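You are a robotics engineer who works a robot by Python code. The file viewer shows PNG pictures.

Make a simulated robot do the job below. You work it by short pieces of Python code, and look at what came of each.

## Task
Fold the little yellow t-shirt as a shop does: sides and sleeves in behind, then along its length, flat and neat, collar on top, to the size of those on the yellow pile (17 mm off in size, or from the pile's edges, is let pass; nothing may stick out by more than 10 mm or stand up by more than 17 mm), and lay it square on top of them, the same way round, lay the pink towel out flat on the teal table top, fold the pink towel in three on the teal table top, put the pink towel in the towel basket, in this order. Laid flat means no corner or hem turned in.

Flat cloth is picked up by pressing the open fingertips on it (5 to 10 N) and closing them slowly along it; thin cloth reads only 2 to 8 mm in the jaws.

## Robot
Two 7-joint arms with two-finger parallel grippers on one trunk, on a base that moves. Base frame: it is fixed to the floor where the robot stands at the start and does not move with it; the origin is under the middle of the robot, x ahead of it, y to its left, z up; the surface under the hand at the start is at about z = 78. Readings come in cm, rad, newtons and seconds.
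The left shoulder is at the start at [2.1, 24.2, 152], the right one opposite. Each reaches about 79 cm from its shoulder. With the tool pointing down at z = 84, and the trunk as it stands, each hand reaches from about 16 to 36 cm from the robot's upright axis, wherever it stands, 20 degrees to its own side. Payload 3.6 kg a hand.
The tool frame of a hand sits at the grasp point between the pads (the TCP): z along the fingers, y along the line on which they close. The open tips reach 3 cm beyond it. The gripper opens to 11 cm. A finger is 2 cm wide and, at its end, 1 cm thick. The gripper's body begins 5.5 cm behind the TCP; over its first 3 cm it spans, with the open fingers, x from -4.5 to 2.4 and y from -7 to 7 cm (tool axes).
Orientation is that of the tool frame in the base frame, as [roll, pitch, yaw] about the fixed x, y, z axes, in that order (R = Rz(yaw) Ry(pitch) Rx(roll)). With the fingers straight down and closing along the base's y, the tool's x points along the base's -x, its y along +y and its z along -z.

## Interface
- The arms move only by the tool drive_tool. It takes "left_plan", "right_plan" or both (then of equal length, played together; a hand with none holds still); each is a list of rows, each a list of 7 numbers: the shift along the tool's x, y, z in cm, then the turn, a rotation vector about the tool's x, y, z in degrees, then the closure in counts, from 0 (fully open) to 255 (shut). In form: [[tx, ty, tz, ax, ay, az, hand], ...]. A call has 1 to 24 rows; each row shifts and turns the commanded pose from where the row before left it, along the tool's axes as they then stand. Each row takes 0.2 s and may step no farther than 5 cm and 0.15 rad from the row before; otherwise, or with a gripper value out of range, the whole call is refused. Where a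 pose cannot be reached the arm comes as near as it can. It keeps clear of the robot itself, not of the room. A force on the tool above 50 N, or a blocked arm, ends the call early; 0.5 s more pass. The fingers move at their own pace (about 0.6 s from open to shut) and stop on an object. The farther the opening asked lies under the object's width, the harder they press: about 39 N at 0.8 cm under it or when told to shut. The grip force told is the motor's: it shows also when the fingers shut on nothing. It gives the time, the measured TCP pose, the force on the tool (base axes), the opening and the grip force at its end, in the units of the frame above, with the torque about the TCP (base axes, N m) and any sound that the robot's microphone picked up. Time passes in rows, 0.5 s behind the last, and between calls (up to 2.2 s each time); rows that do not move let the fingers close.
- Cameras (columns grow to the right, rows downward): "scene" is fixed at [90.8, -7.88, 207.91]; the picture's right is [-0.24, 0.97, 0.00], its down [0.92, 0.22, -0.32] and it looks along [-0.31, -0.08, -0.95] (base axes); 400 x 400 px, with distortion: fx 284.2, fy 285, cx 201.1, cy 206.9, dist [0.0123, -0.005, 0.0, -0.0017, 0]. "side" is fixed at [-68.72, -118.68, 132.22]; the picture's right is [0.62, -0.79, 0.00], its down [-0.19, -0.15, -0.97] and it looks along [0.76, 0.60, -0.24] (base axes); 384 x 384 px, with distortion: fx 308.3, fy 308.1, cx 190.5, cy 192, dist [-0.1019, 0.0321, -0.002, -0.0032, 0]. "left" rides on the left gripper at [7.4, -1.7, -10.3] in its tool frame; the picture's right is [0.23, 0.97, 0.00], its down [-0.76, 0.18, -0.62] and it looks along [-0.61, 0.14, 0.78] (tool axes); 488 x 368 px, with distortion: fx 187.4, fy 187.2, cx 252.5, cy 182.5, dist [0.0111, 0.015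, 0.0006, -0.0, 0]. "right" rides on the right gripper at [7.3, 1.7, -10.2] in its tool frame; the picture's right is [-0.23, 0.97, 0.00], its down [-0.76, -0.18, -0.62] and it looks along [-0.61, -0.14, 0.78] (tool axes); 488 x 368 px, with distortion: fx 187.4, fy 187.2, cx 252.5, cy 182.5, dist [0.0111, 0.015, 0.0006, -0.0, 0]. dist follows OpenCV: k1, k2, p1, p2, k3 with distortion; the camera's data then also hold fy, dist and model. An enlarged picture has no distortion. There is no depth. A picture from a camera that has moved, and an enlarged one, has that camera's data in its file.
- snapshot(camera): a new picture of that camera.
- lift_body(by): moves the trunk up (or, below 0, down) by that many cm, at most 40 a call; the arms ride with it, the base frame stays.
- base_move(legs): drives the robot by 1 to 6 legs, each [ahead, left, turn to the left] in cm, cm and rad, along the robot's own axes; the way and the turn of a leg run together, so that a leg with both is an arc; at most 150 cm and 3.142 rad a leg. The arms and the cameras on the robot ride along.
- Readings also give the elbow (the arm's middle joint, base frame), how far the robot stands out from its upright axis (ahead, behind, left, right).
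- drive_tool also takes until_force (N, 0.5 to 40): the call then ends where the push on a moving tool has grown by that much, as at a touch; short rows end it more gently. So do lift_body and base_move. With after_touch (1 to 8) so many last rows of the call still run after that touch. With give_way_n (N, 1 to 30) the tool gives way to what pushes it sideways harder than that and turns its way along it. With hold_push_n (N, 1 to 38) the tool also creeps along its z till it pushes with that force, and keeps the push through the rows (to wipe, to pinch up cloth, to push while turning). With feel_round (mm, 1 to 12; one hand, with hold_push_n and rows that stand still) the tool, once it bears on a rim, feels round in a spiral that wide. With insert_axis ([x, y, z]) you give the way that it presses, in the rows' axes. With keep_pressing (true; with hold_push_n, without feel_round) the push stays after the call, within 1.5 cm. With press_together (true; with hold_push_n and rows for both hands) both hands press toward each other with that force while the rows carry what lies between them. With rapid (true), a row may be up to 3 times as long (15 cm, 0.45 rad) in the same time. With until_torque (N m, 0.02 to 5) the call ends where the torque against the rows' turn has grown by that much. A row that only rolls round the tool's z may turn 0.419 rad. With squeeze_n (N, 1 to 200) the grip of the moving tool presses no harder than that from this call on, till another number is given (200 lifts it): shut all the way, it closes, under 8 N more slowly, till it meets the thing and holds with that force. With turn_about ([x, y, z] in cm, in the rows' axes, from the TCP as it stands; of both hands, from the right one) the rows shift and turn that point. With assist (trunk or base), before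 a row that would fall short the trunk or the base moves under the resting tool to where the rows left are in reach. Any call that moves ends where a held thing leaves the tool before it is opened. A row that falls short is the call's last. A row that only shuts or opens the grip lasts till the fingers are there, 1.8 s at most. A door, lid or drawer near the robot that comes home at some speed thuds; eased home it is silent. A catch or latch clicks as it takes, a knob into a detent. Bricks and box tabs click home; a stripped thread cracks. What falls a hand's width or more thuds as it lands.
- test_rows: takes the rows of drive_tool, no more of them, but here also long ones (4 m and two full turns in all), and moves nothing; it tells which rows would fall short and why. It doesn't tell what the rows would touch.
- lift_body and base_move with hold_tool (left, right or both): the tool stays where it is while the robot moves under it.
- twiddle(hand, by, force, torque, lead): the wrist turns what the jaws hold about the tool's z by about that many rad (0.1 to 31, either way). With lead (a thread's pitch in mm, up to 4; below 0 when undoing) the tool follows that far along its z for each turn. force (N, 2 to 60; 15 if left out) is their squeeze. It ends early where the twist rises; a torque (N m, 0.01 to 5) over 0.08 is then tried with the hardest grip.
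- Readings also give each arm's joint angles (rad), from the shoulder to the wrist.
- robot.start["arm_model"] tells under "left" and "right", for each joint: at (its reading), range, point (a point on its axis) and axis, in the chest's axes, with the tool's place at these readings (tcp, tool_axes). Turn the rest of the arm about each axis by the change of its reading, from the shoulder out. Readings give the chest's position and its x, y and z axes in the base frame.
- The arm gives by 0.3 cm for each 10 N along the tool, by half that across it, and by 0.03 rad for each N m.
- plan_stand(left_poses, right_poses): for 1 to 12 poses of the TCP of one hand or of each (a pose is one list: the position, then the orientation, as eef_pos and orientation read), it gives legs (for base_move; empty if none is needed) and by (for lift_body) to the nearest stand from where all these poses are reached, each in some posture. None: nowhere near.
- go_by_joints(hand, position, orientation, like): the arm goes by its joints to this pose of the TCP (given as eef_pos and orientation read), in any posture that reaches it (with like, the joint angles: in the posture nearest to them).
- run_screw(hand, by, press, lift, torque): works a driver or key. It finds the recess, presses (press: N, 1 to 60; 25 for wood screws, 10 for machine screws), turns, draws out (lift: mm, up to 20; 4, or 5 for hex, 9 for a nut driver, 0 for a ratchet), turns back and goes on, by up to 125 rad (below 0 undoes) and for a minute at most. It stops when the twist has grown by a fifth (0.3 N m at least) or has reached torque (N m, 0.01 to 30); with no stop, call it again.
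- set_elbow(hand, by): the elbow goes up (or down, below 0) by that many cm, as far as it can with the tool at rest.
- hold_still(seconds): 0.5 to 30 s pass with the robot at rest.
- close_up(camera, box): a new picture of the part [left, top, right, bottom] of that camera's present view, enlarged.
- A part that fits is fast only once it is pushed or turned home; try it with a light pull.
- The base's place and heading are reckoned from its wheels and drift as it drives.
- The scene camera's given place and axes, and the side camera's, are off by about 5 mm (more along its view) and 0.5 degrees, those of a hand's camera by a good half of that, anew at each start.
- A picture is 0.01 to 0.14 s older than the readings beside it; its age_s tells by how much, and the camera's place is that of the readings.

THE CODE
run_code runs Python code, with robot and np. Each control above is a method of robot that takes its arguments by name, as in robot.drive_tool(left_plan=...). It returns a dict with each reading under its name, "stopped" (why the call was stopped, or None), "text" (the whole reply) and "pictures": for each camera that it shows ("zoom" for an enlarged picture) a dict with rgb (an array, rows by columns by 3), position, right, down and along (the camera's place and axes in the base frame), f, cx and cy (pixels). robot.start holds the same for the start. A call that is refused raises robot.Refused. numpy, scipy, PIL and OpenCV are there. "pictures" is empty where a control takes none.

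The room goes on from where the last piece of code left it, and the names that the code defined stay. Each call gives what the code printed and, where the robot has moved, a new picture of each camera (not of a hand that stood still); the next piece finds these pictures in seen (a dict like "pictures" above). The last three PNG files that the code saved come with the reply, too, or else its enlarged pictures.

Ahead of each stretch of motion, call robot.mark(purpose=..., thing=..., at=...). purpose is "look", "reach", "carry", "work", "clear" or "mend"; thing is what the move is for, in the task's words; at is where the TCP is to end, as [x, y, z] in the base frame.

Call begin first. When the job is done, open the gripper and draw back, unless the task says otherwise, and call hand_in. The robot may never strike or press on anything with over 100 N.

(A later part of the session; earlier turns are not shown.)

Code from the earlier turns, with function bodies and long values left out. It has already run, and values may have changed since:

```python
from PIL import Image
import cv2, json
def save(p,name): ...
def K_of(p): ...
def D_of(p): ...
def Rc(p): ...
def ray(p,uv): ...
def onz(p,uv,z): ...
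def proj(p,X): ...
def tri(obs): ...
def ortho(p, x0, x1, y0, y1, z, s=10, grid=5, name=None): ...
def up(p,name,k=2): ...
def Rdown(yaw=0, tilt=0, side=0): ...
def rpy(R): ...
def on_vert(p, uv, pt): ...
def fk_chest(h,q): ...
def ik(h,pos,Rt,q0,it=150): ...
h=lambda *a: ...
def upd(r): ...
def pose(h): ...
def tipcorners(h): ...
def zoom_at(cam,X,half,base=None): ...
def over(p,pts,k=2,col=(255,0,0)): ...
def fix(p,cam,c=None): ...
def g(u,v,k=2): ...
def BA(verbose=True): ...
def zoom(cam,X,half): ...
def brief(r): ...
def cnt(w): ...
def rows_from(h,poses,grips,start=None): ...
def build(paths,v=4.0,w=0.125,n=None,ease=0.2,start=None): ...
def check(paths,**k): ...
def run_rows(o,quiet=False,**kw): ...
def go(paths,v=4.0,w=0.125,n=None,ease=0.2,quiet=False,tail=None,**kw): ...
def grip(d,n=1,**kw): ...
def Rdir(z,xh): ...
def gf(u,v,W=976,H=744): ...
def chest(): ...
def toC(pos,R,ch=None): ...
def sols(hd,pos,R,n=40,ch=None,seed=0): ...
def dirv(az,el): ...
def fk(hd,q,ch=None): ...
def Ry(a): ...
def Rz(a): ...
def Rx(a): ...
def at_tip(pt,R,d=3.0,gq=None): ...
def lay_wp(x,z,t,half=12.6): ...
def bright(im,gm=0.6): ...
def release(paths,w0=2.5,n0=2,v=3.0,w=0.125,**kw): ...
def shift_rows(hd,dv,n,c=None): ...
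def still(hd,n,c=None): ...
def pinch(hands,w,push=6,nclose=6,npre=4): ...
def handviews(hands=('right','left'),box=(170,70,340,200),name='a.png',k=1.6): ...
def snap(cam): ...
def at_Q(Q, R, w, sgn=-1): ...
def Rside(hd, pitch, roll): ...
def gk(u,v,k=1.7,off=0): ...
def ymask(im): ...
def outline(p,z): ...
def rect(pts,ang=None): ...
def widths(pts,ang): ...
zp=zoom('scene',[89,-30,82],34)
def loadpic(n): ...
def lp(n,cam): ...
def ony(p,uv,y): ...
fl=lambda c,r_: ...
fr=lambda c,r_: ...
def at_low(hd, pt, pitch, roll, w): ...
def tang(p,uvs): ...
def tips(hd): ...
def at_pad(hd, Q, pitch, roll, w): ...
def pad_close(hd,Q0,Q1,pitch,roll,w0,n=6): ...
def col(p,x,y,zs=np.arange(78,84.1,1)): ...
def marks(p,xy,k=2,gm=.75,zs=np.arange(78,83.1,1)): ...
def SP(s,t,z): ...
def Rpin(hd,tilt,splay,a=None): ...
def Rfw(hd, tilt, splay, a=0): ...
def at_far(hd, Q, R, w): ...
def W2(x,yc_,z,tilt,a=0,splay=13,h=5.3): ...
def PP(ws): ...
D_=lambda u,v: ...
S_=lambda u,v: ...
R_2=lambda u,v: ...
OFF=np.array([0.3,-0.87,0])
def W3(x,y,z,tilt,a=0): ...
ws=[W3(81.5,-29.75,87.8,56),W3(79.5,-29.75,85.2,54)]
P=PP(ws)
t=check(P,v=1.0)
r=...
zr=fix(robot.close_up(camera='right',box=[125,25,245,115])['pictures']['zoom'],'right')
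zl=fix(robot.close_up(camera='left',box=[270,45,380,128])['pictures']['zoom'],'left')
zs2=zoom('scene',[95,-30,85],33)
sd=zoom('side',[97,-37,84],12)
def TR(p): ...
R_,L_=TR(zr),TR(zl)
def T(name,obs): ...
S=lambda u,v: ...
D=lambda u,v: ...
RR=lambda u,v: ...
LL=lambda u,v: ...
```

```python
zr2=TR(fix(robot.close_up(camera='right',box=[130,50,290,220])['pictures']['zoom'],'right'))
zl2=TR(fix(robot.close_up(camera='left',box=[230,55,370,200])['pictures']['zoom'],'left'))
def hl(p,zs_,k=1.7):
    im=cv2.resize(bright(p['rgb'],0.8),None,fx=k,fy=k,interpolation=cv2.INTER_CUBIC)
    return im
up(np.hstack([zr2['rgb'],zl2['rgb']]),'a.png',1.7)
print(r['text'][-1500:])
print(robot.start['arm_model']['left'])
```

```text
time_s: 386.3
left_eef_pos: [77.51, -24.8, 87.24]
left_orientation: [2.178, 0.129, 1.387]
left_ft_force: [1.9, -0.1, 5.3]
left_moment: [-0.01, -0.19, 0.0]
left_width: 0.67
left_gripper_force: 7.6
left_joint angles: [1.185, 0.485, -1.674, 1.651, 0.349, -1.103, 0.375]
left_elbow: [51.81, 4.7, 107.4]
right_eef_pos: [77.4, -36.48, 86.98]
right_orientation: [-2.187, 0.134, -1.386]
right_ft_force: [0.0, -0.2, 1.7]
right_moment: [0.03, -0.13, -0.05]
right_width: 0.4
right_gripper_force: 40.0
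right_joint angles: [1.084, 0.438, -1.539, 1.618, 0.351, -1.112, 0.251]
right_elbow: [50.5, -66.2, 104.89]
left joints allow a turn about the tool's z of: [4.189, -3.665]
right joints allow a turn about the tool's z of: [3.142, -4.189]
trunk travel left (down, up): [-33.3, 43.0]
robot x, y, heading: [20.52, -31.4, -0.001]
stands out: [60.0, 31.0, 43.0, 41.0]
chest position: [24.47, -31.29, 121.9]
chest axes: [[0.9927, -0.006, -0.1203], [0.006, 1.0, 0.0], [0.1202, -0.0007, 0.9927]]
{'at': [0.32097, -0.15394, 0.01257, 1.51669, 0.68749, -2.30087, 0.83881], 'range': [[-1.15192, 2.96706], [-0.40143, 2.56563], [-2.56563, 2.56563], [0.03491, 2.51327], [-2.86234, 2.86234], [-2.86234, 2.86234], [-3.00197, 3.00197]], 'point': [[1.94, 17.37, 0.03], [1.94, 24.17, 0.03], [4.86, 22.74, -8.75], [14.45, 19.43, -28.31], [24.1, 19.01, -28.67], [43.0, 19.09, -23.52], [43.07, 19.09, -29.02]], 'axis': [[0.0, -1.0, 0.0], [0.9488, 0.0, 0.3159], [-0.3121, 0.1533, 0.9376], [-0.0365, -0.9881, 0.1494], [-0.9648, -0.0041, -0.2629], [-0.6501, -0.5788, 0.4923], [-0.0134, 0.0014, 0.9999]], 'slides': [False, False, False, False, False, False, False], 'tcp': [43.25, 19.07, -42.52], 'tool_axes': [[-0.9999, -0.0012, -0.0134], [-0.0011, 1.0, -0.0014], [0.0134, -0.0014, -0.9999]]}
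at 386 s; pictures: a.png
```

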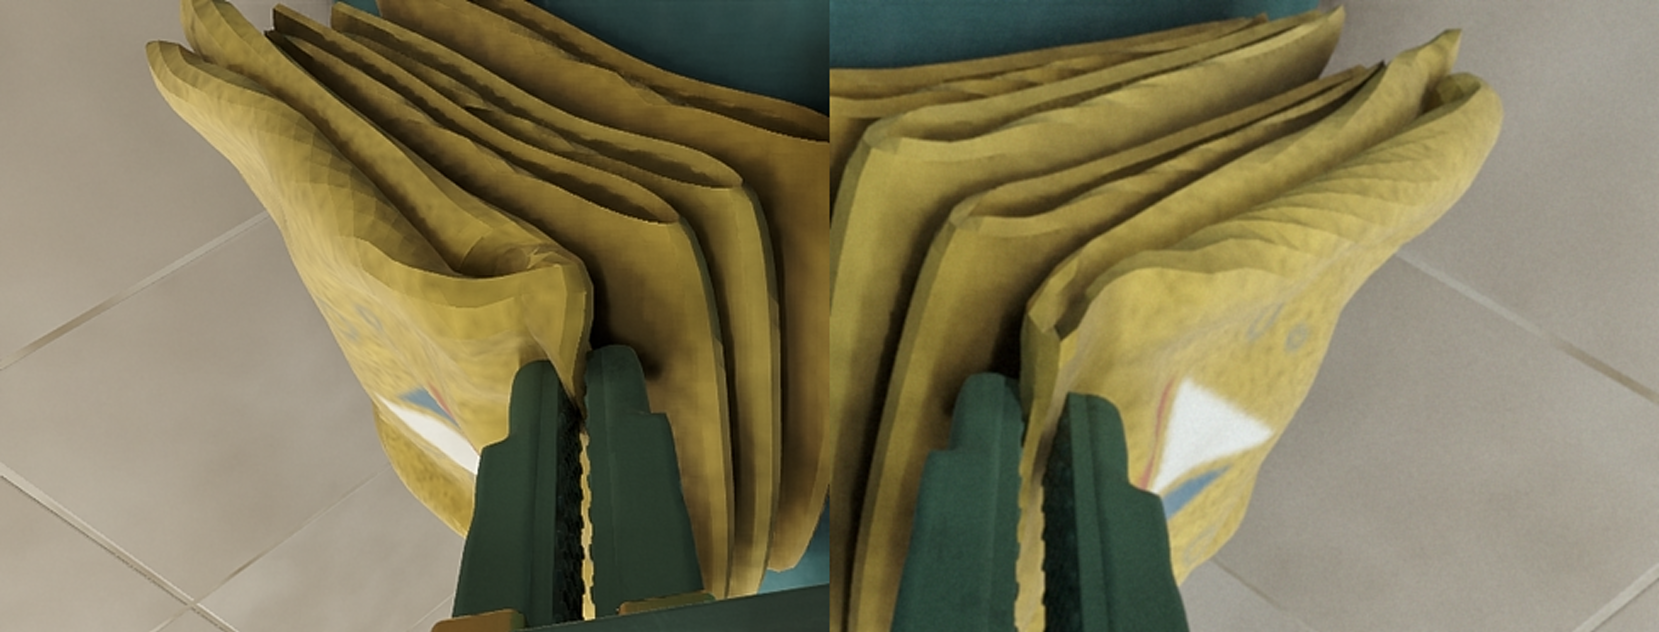

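```python
RR=lambda u,v:(zr2,gk(u,v)); LL=lambda u,v:(zl2,gk(u,v,off=829.6))
T('sail left',[S(757,176),LL(1183,379)])
T('sail apex',[S(548,357),LL(1271,430),RR(383,402)])
T('circle L big',[S(743,300),LL(1262,333)])
T('circle L small',[S(682,359),LL(1297,338)])
T('circle R big',[S(415,256),RR(352,331)])
T('circle R small',[S(412,160),RR(371,317)])
T('circle R big by left',[S(415,256),LL(1197,545)])
T('blue apex',[S(549,288),LL(1226,471),RR(401,393)])
# shoulder height
print(onz(sd,[g(0,290,2.5)],88))
```

```text
sail left [ 85.07 -25.54  85.8 ] [0.05 0.05]
sail apex [ 90.56 -29.16  87.24] [0.59 0.12 0.64]
circle L big [ 88.25 -25.14  86.23] [0.14 0.14]
circle L small [ 90.21 -26.1   86.72] [0.05 0.05]
circle R big [ 88.92 -33.32  87.08] [0.65 0.65]
circle R small [ 86.65 -34.45  86.75] [0.37 0.37]
circle R big by left [ 89.3  -33.79  87.39] [0.03 0.03]
blue apex [ 88.92 -29.99  86.85] [0.35 0.26 0.44]
[[ 89.19331434 -32.19112067  88.        ]]
at 386 s; pictures: none, as the robot has not moved
```

```python
import os,glob
fs=sorted(glob.glob('pics/*.png')); print(len(fs),fs[-5:])
L=[]
for f in fs:
    try: d=json.load(open(f[:-4]+'.json'))
    except: continue
    if 'zoom' in f and abs(d['position'][2]-207.9)<2: L.append(f)
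print(len(L)); L2=L[-48:]
tiles=[]
for f in L2:
    im=cv2.resize(np.array(Image.open(f).convert('RGB')),(200,200),interpolation=cv2.INTER_AREA); cv2.putText(im,f[5:8],(3,15),cv2.FONT_HERSHEY_SIMPLEX,.55,(255,255,255),2); tiles.append(im)
while len(tiles)%8: tiles.append(np.zeros((200,200,3),np.uint8))
Image.fromarray(np.vstack([np.hstack(tiles[i:i+8]) for i in range(0,len(tiles),8)])).save('a.png')
```

```text
1015 ['pics/955_zoom.png', 'pics/956_side.png', 'pics/957_zoom.png', 'pics/958_zoom.png', 'pics/959_zoom.png']
116
at 386 s; pictures: a.png
```

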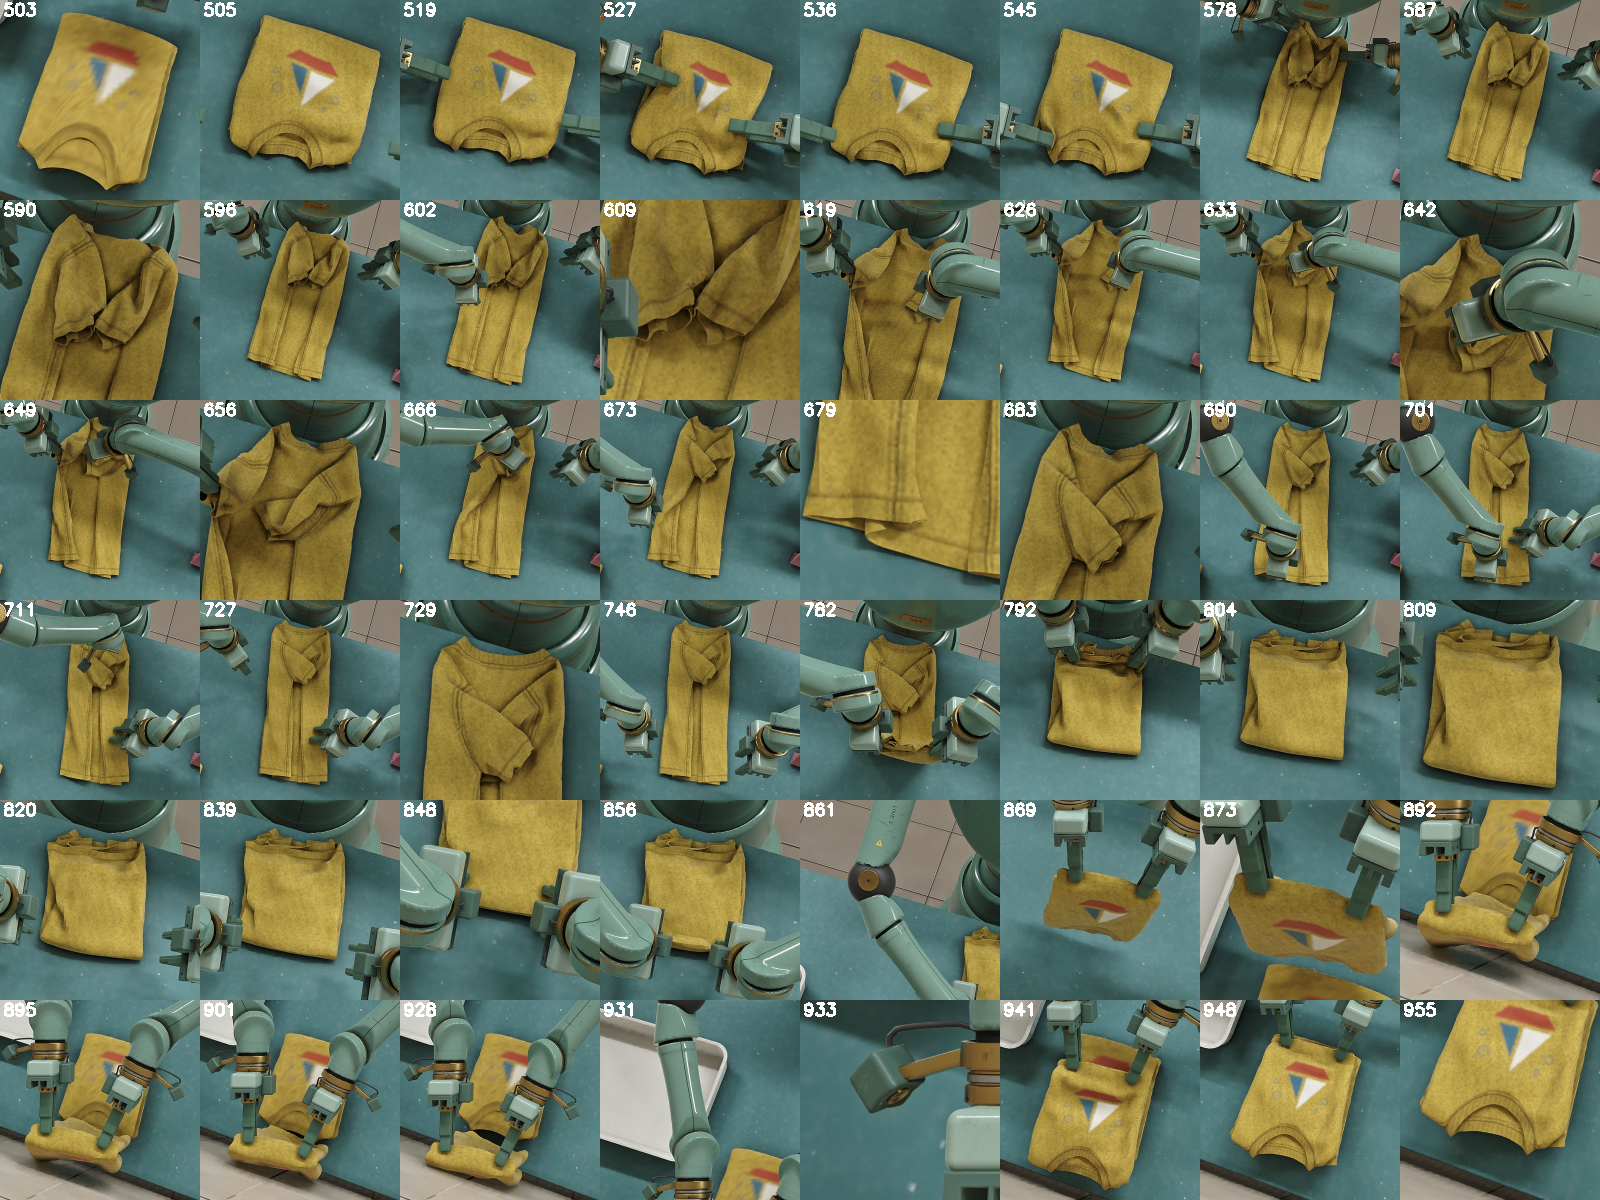

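```python
ws=[W3(77.5,-29.75,86.8,52),W3(70,-29.7,87.0,42),W3(62,-29.6,85.8,26),W3(56.5,-29.5,83.3,13),W3(54.6,-29.5,81.3,8)]
P=PP(ws); t=check(P,v=2.0)
if 'short' not in t:
    robot.mark(purpose='mend',thing='yellow t-shirt',at=P['left'][-1][0].round(1).tolist())
    r=go(P,v=2.0)
    zs=zoom('scene',[66,-30,80],50); ortho(zs,45,85,-50,-10,80.5,s=22,grid=5,name='a.png')
    Z=handviews(box=(120,10,390,200),name='b.png',k=1.6)
```

```text
16 rows: every row is in reach
  > left joints allow a turn about the tool's z of: [4.014, -2.618] | right joints allow a turn about the tool's z of: [3.142, -4.014]
stopped=None t=390.7
 left [54.42, -24.48, 84.08] rpy [172.0, 13.0, 89.0] F [0.0, -0.1, 0.1] w 0.64 gf 5.9
 right [54.5, -36.35, 84.22] rpy [-172.0, 13.0, -88.0] F [-0.1, 0.1, 0.1] w 0.37 gf 39.4
at 391 s; pictures: scene, right, left, side, a.png, b.png
```

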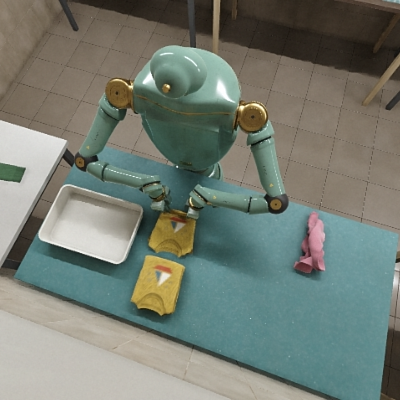

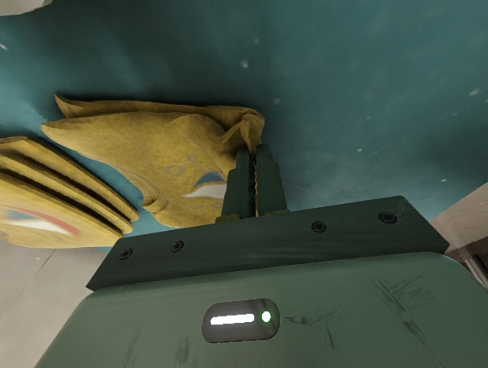

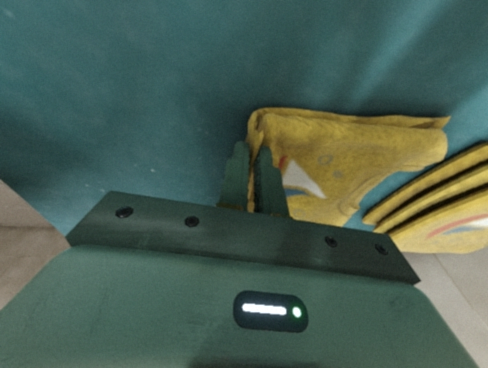

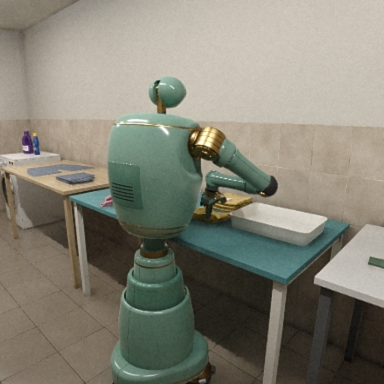

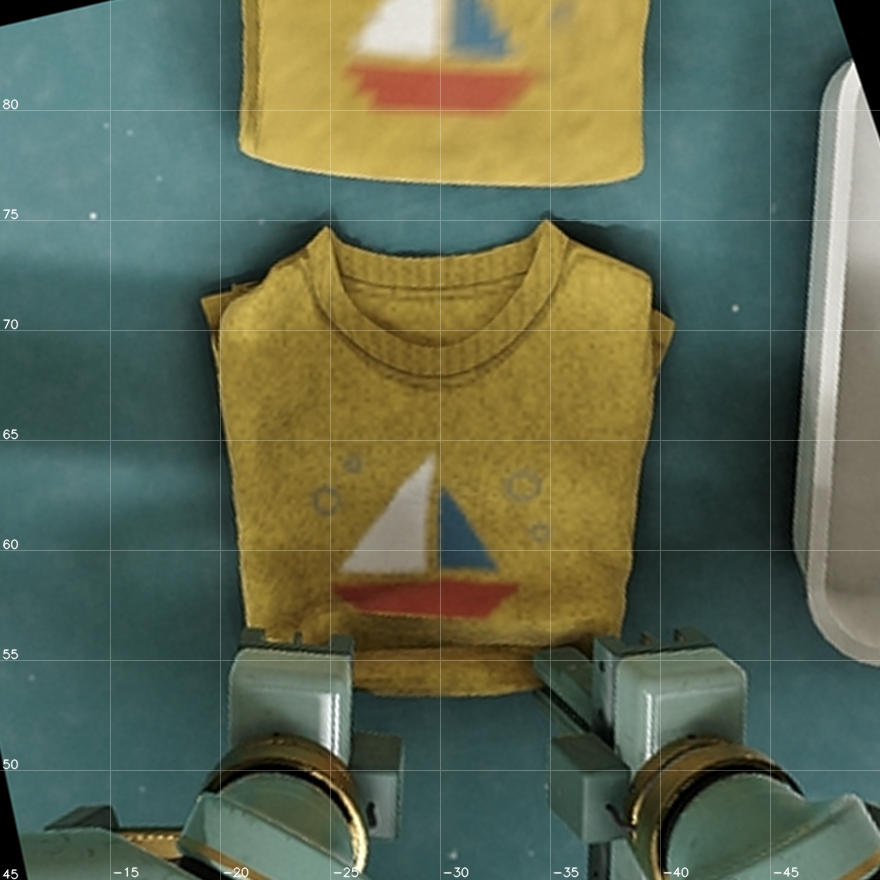

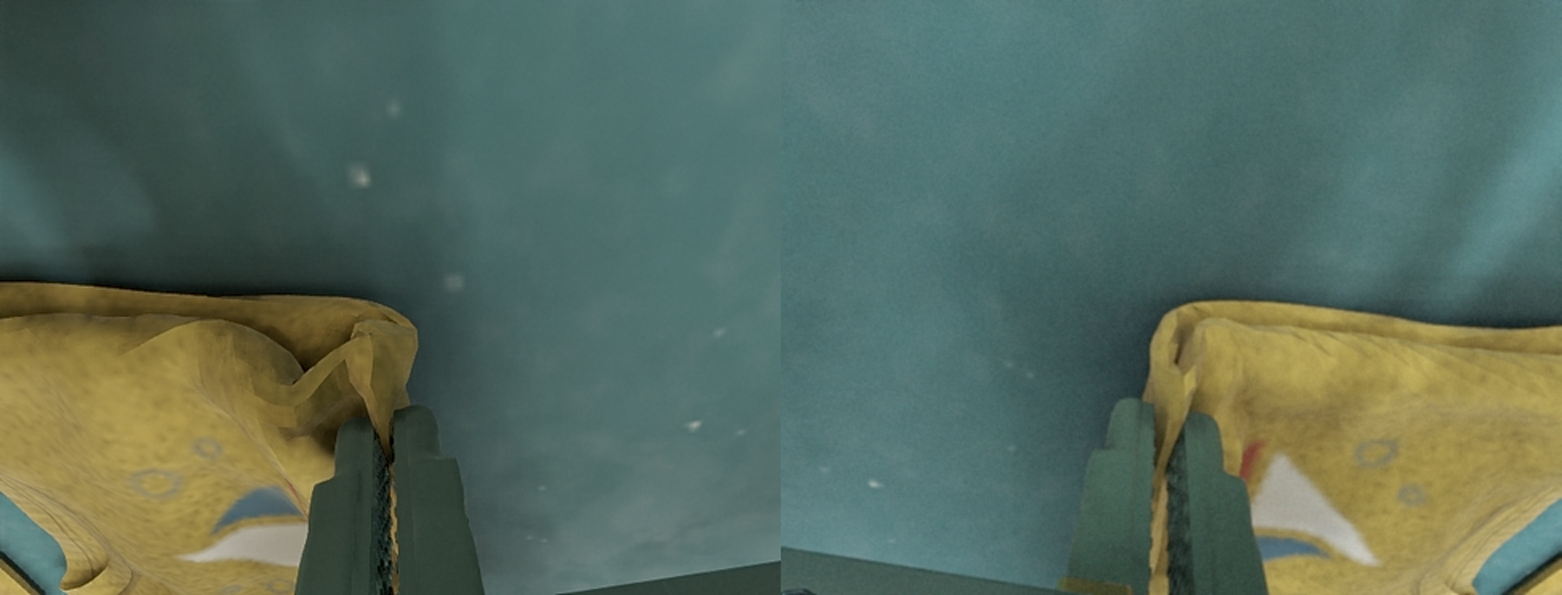

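```python
def TP(hd,x,y,z,tilt,splay=6,w=None,a=0):
    return at_tip((x+OFF[0],y+OFF[1],z),Rfw(hd,tilt,splay,a),gq=None if w is None else cnt(w))
P={'left':[TP('left',54.6,-24.2,86.5,6,12,3.0),TP('left',64,-23.6,88,0,9,3.9),TP('left',72.2,-23.1,85.5,-4,7,3.9),TP('left',72.6,-23.1,83.0,-4,7,3.9)],
   'right':[TP('right',54.6,-34.8,86.5,6,12,3.0),TP('right',64,-35.8,88,0,9,3.9),TP('right',72.4,-36.6,85.5,-4,7,3.9),TP('right',72.8,-36.6,83.0,-4,7,3.9)]}
t=check({k:v+[TP(k,72.8,-23.1 if k=='left' else -36.6,79.0,-4,7,3.9)] for k,v in P.items()},v=3)
if 'short' not in t:
    robot.mark(purpose='mend',thing='yellow t-shirt',at=P['left'][-1][0].round(1).tolist())
    r=release(P,w0=2.6,v=3.0)
    zs=zoom('scene',[66,-30,80],50); ortho(zs,45,85,-50,-10,80.5,s=22,grid=5,name='a.png')
    Z=handviews(box=(150,50,360,210),name='b.png',k=1.7)
```

```text
13 rows: every row is in reach
  > left joints allow a turn about the tool's z of: [2.793, -3.665] | right joints allow a turn about the tool's z of: [3.316, -2.793]
stopped=None t=394.3
 left [73.14, -23.69, 85.89] rpy [-176.0, 7.0, 90.0] F [-0.4, -0.1, 0.2] w 3.94 gf 0.0
 right [73.32, -37.78, 85.91] rpy [176.0, 7.0, -90.0] F [-0.1, 0.2, 0.2] w 3.87 gf 0.0
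at 394 s; pictures: scene, right, left, side, a.png, b.png
```

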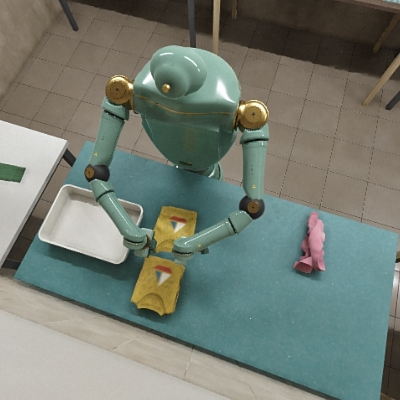

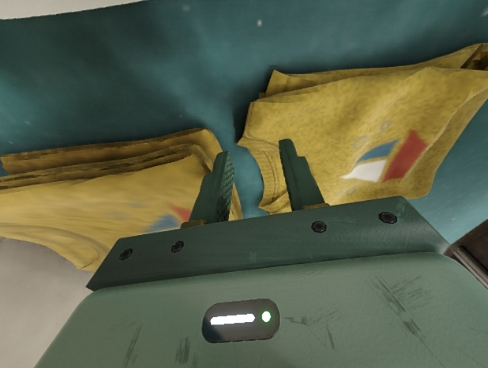

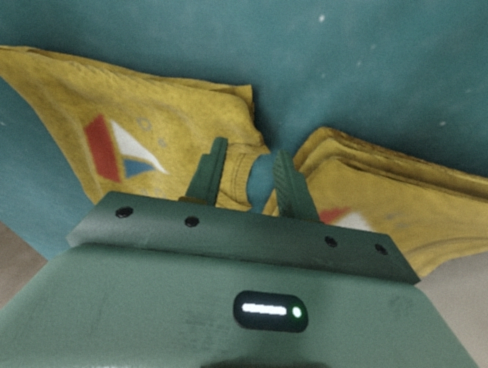

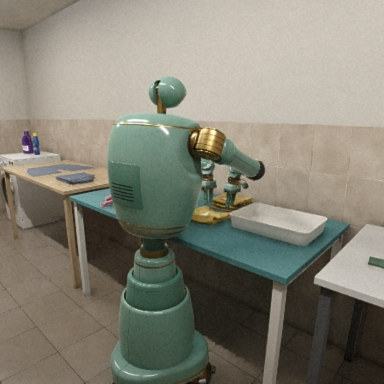

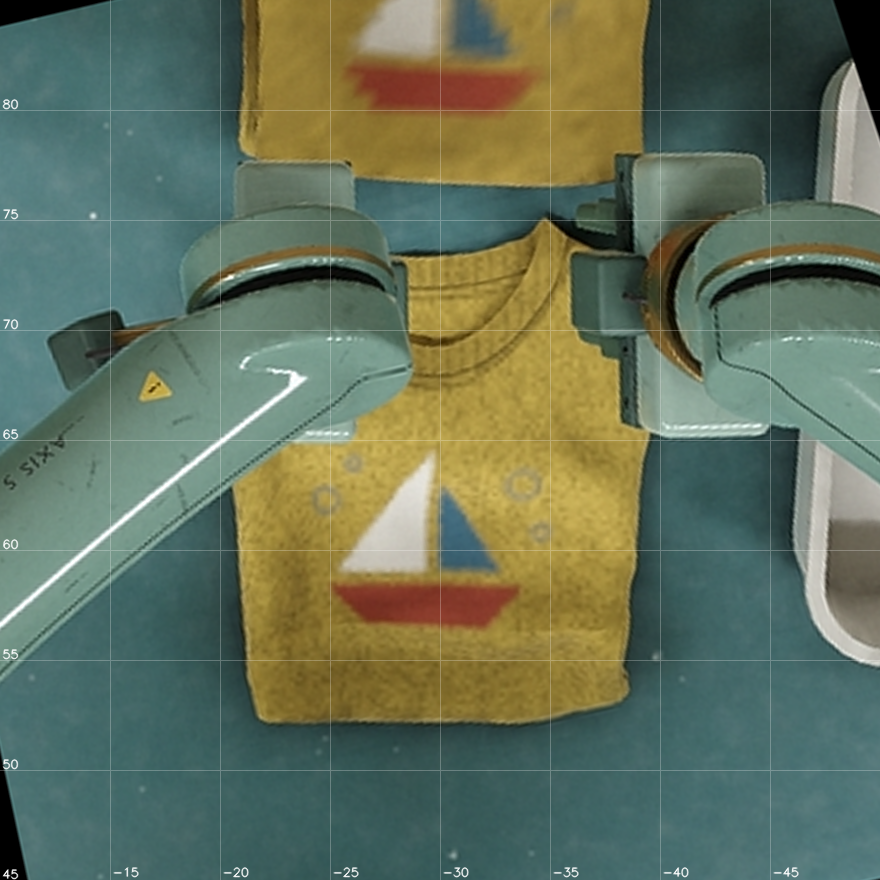

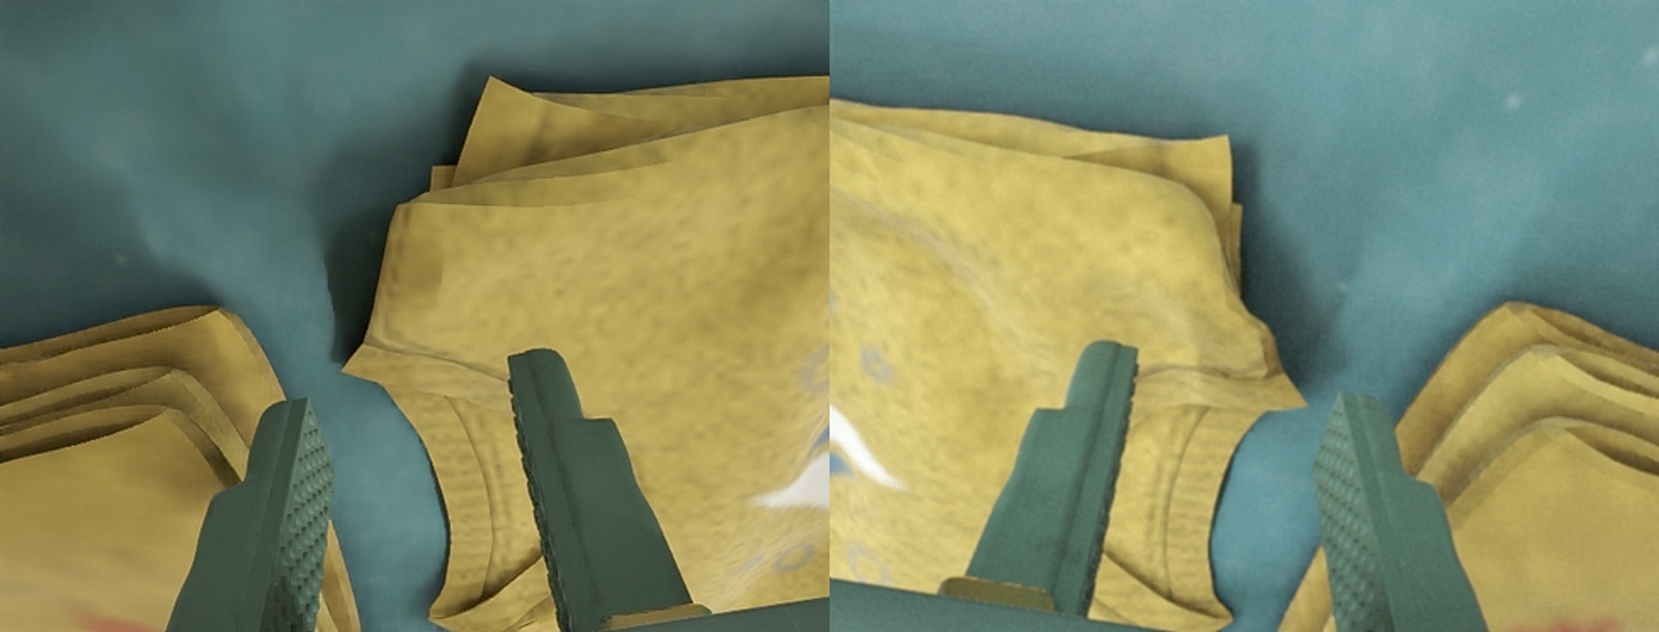

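```python
ZR,ZL=TR(Z['right']),TR(Z['left'])
def vert(p,uv,xy):
    d=ray(p,uv)[0]; o=np.array(p['position']); t=((np.array(xy)-o[:2])@d[:2])/(d[:2]@d[:2]); return (o+t*d).round(2)
sc0=zs
def both(name,p,uv,xy):
    u=proj(sc0,np.array([[xy[0],xy[1],80.5]]))[0]
    X,res=tri([(p,uv),(sc0,u)]); print(name,X.round(2),np.round(res,2))
both('R shoulder corner',ZR,gk(400,205),(72.4,-39.6))
both('R collar tip',ZR,gk(341,370),(75.0,-34.85))
both('R hem corner',ZR,gk(490,77),(70.3,-40.65))
both('L collar tip',ZL,gk(1305,407,off=829.6),(74.7,-24.8))
both('L hem corner',ZL,gk(1227,135,off=829.6),(71.4,-19.1))
both('L hem inner',ZL,gk(1240,203,off=829.6),(72.1,-20.5))
```

```text
R shoulder corner [ 72.05 -39.48  80.7 ] [0.38 0.38]
R collar tip [ 74.44 -35.08  78.89] [0.37 0.37]
R hem corner [ 69.82 -40.87  79.64] [0.34 0.34]
L collar tip [ 74.47 -25.03  78.75] [0.01 0.01]
L hem corner [ 71.   -19.32  77.9 ] [0. 0.]
L hem inner [ 71.62 -20.8   77.46] [0.04 0.04]
at 394 s; pictures: none, as the robot has not moved
```

```python
P={'left':[TP('left',73.1,-23.2,81,-4,7,3.9),TP('left',73.1,-23.2,79.0,-4,7,3.9)],
   'right':[TP('right',73.3,-36.7,81,-4,7,3.9),TP('right',73.3,-36.7,79.0,-4,7,3.9)]}
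r=go(P,v=1.2,tail=[int(c) for c in np.linspace(cnt(3.9),255,7)[1:]]+[255])
P={'left':[TP('left',72.6,-23.2,81.5,-4,7),TP('left',71,-23.2,84.5,-4,7)],
   'right':[TP('right',72.8,-36.7,81.5,-4,7),TP('right',71.2,-36.7,84.5,-4,7)]}
r=go(P,v=1.5)
Z=handviews(box=(150,50,360,210),name='b.png',k=1.7)
```

```text
> left joints allow a turn about the tool's z of: [2.618, -3.665] | right joints allow a turn about the tool's z of: [3.316, -2.618]
stopped=None t=403.2
 left [73.58, -23.67, 82.03] rpy [-176.0, 7.0, 90.0] F [-0.4, 0.0, 2.9] w 0.21 gf 38.6
 right [73.74, -37.92, 81.99] rpy [176.0, 7.0, -90.0] F [0.1, 0.1, 0.1] w 0.0 gf 27.4
  > left joints allow a turn about the tool's z of: [2.967, -3.491] | right joints allow a turn about the tool's z of: [3.142, -2.967]
stopped=None t=404.6
 left [71.49, -23.74, 87.39] rpy [-176.0, 7.0, 90.0] F [0.1, 0.1, -0.1] w 0.21 gf 38.6
 right [71.73, -37.88, 87.44] rpy [177.0, 7.0, -91.0] F [0.0, 0.1, 0.1] w 0.0 gf 27.4
at 405 s; pictures: scene, right, left, side, b.png
```

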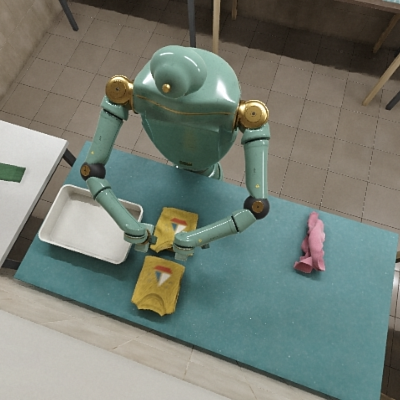

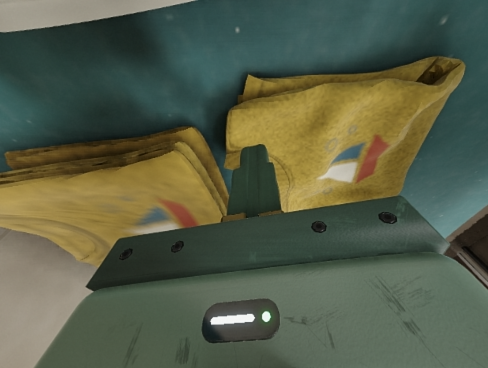

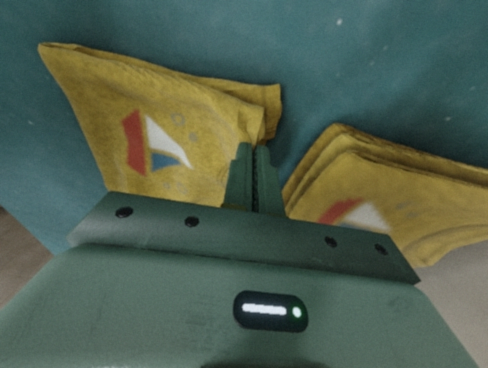

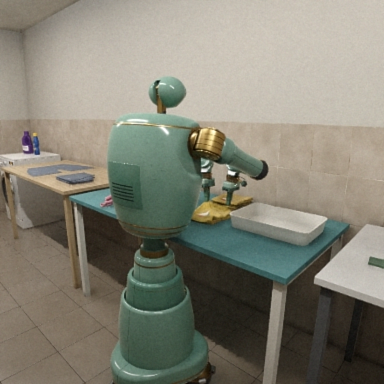

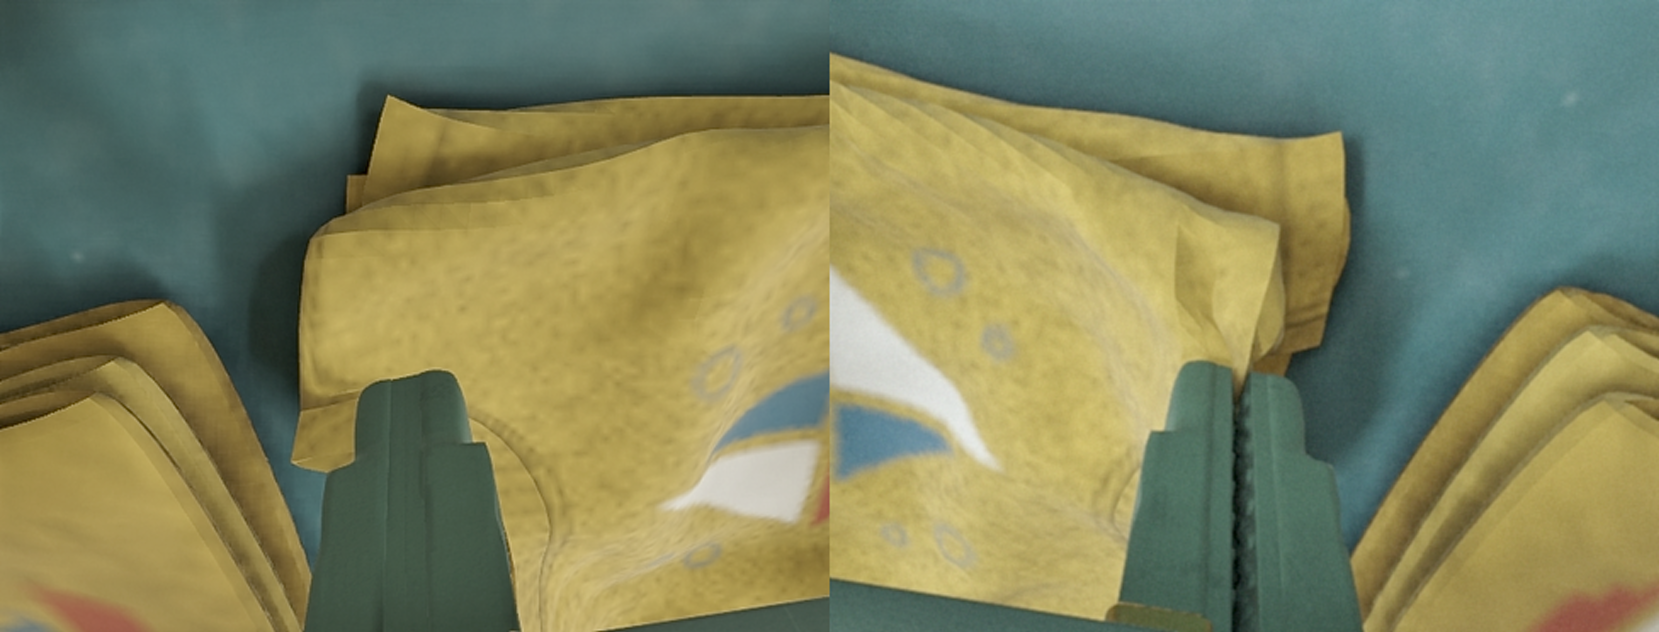

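```python
ZR=TR(Z['right'])
zs=zoom('scene',[72,-34,80],28); ortho(zs,60,82,-46,-24,80.5,s=36,grid=2,name='a.png')
sd=zoom('side',[72,-34,81],14); up(bright(sd['rgb'],0.7),'b.png',2.4)
for z in (80,81,82):
    print(z,onz(ZR,[gk(310,237),gk(300,408),gk(293,462),gk(347,176),gk(389,96)],z).round(1).tolist())
```

```text
80 [[72.3, -38.5, 80.0], [74.0, -34.0, 80.0], [74.8, -32.3, 80.0], [71.1, -39.5, 80.0], [69.8, -40.8, 80.0]]
81 [[72.1, -38.9, 81.0], [73.8, -34.7, 81.0], [74.6, -33.0, 81.0], [71.0, -39.9, 81.0], [69.8, -41.1, 81.0]]
82 [[72.0, -39.3, 82.0], [73.6, -35.4, 82.0], [74.3, -33.8, 82.0], [70.9, -40.2, 82.0], [69.8, -41.4, 82.0]]
at 405 s; pictures: a.png, b.png
```

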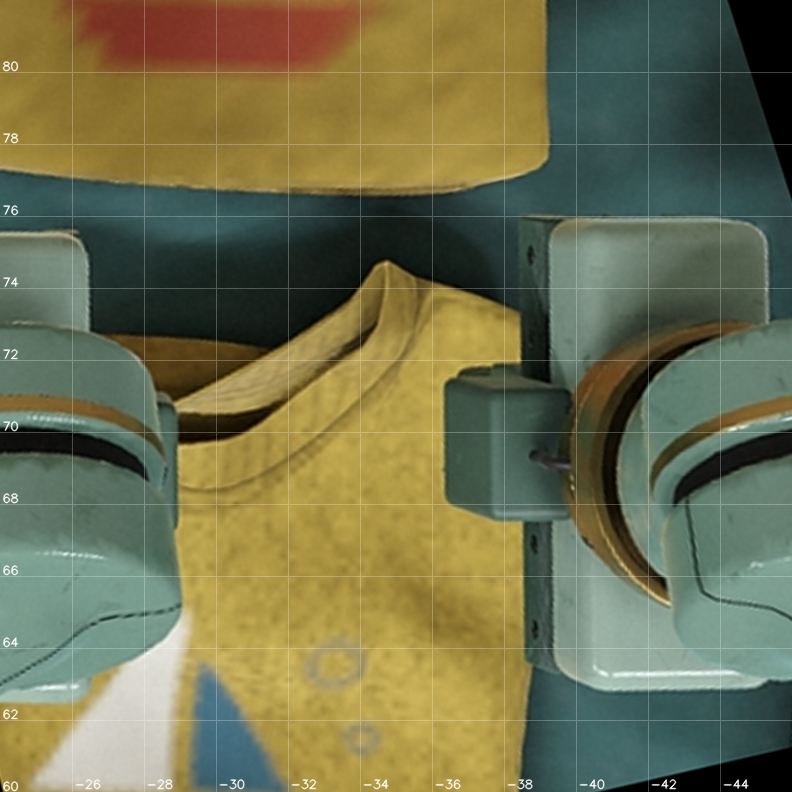

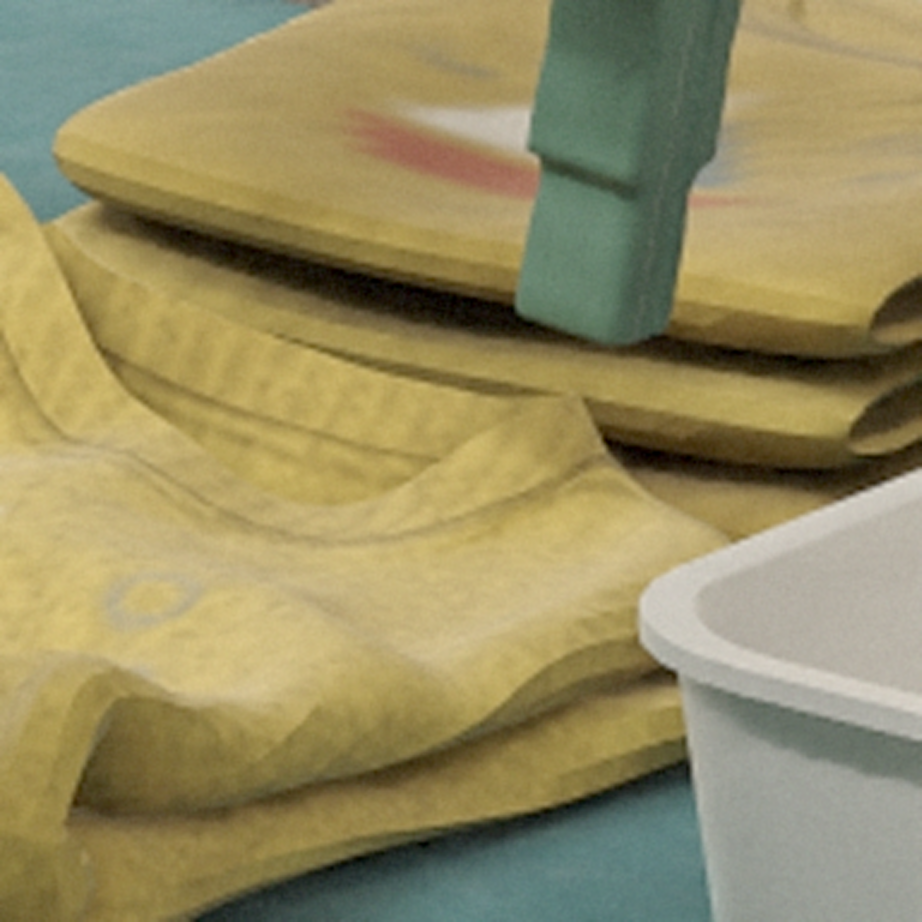

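```python
P={'right':[TP('right',72.4,-36.7,84.2,-6,7,3.9),TP('right',73.0,-36.7,82,-8,7,3.9),TP('right',72.9,-36.7,78.7,-8,7,3.9)]}
t=check(P,v=1.2)
if 'short' not in t:
    o=build(P,v=1.2)
    for i,row in enumerate(o['right']): row[6]=cnt(3.9)
    o['right']=still('right',1,cnt(3.9))+o['right']
    r=run_rows(o,quiet=True)
    brief(r)
    Z=handviews(('right',),box=(180,80,330,190),name='a.png',k=1.7)
    r=run_rows({'right':[[0,0,0,0,0,0,int(c)] for c in (cnt(2.6),cnt(1.3),255)]})
    Z=handviews(('right',),box=(180,80,330,190),name='b.png',k=1.7)
```

```text
8 rows: every row is in reach
  > right joints allow a turn about the tool's z of: [3.665, -2.618]
stopped=None t=407.2
 left [71.48, -23.75, 87.37] rpy [-176.0, 7.0, 90.0] F [0.2, -0.1, -0.2] w 0.21 gf 38.6
 right [73.59, -37.88, 81.63] rpy [172.0, 7.0, -91.0] F [0.0, 0.0, 1.2] w 3.9 gf 0.1
  > right joints allow a turn about the tool's z of: [3.665, -2.618]
stopped=None t=417.8
 left [71.48, -23.75, 87.37] rpy [-176.0, 7.0, 90.0] F [0.1, -0.3, -0.3] w 0.21 gf 38.1
 right [73.6, -37.92, 81.68] rpy [171.0, 7.0, -91.0] F [-0.2, 0.0, 2.1] w 0.37 gf 4.1
at 418 s; pictures: scene, right, side, a.png, b.png
```

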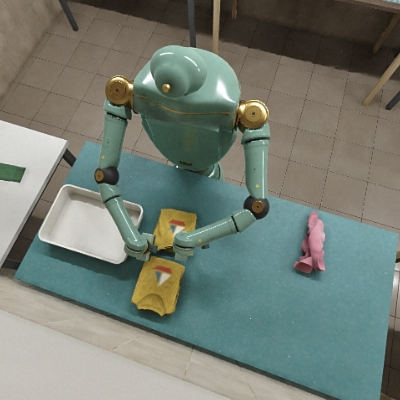

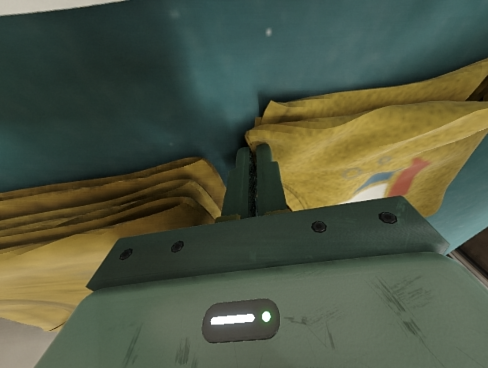

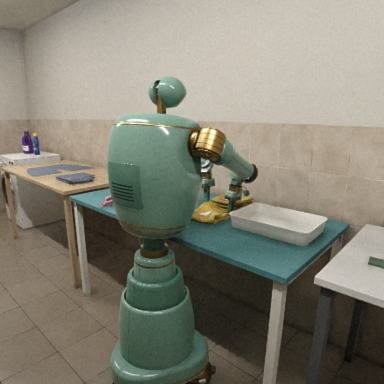

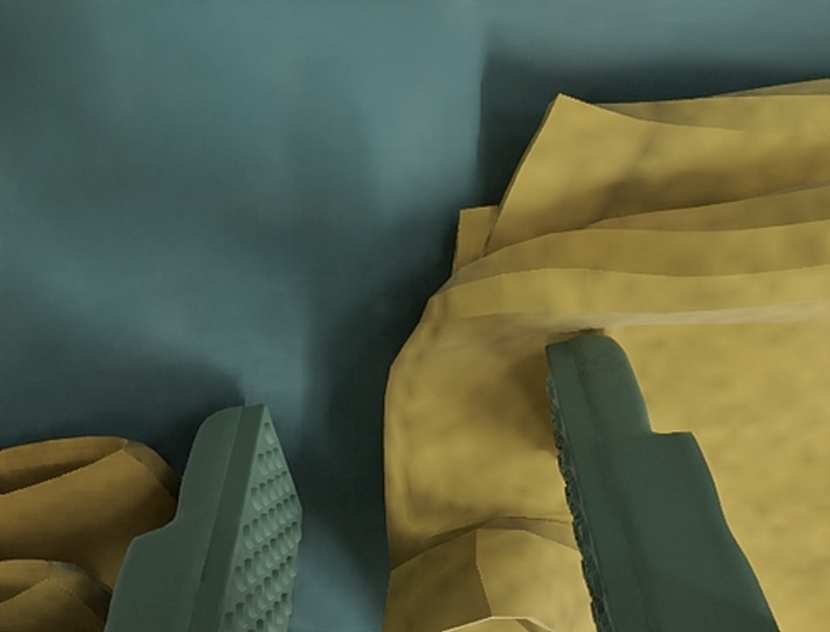

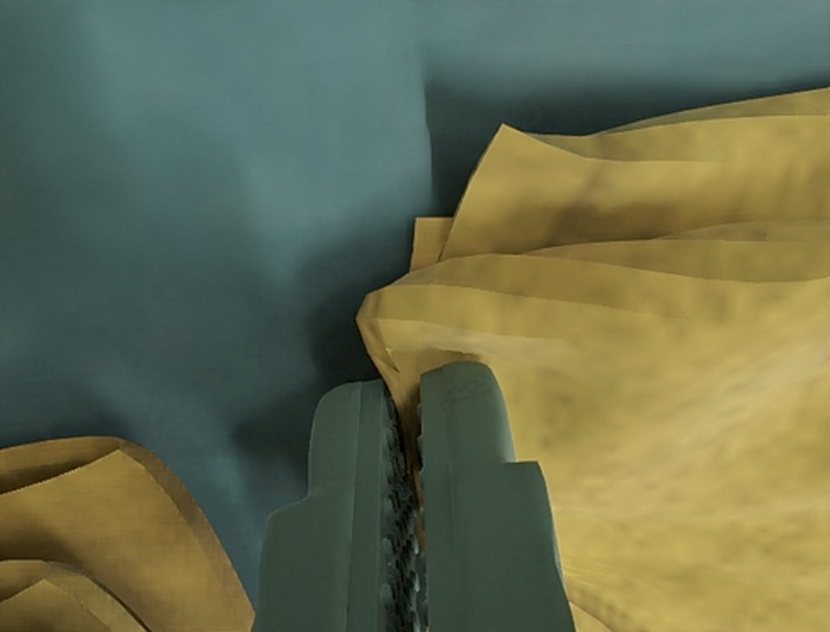

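```python
def B2(x,z,tilt,yl=-23.2,yr=-36.7,splay=7,w=None): return {'left':TP('left',x,yl,z,tilt,splay,w),'right':TP('right',x,yr,z,tilt,splay,w)}
ws=[{'left':TP('left',70.7,-23.2,84.8,-4,7),'right':TP('right',71.2,-36.7,83.5,-6,7)},B2(66.5,90.5,-4),B2(60,95.5,-4)]
P=PP(ws); t=check(P,v=2.2)
if 'short' not in t:
    r=go(P,v=2.2)
    zs=zoom('scene',[64,-30,82],50); ortho(zs,42,82,-50,-10,79.5,s=22,grid=5,name='a.png')
    sd=zoom('side',[62,-30,86],28); up(bright(sd['rgb'],0.7),'b.png',2.2)
```

```text
13 rows: every row is in reach
  > left joints allow a turn about the tool's z of: [3.84, -3.316] | right joints allow a turn about the tool's z of: [3.316, -3.84]
stopped=None t=420.8
 left [60.63, -23.69, 98.47] rpy [-176.0, 7.0, 90.0] F [0.3, -0.2, -0.2] w 0.21 gf 39.2
 right [60.42, -37.9, 98.38] rpy [176.0, 7.0, -90.0] F [0.4, 0.3, -0.3] w 0.22 gf 39.1
at 421 s; pictures: scene, right, left, side, a.png, b.png
```

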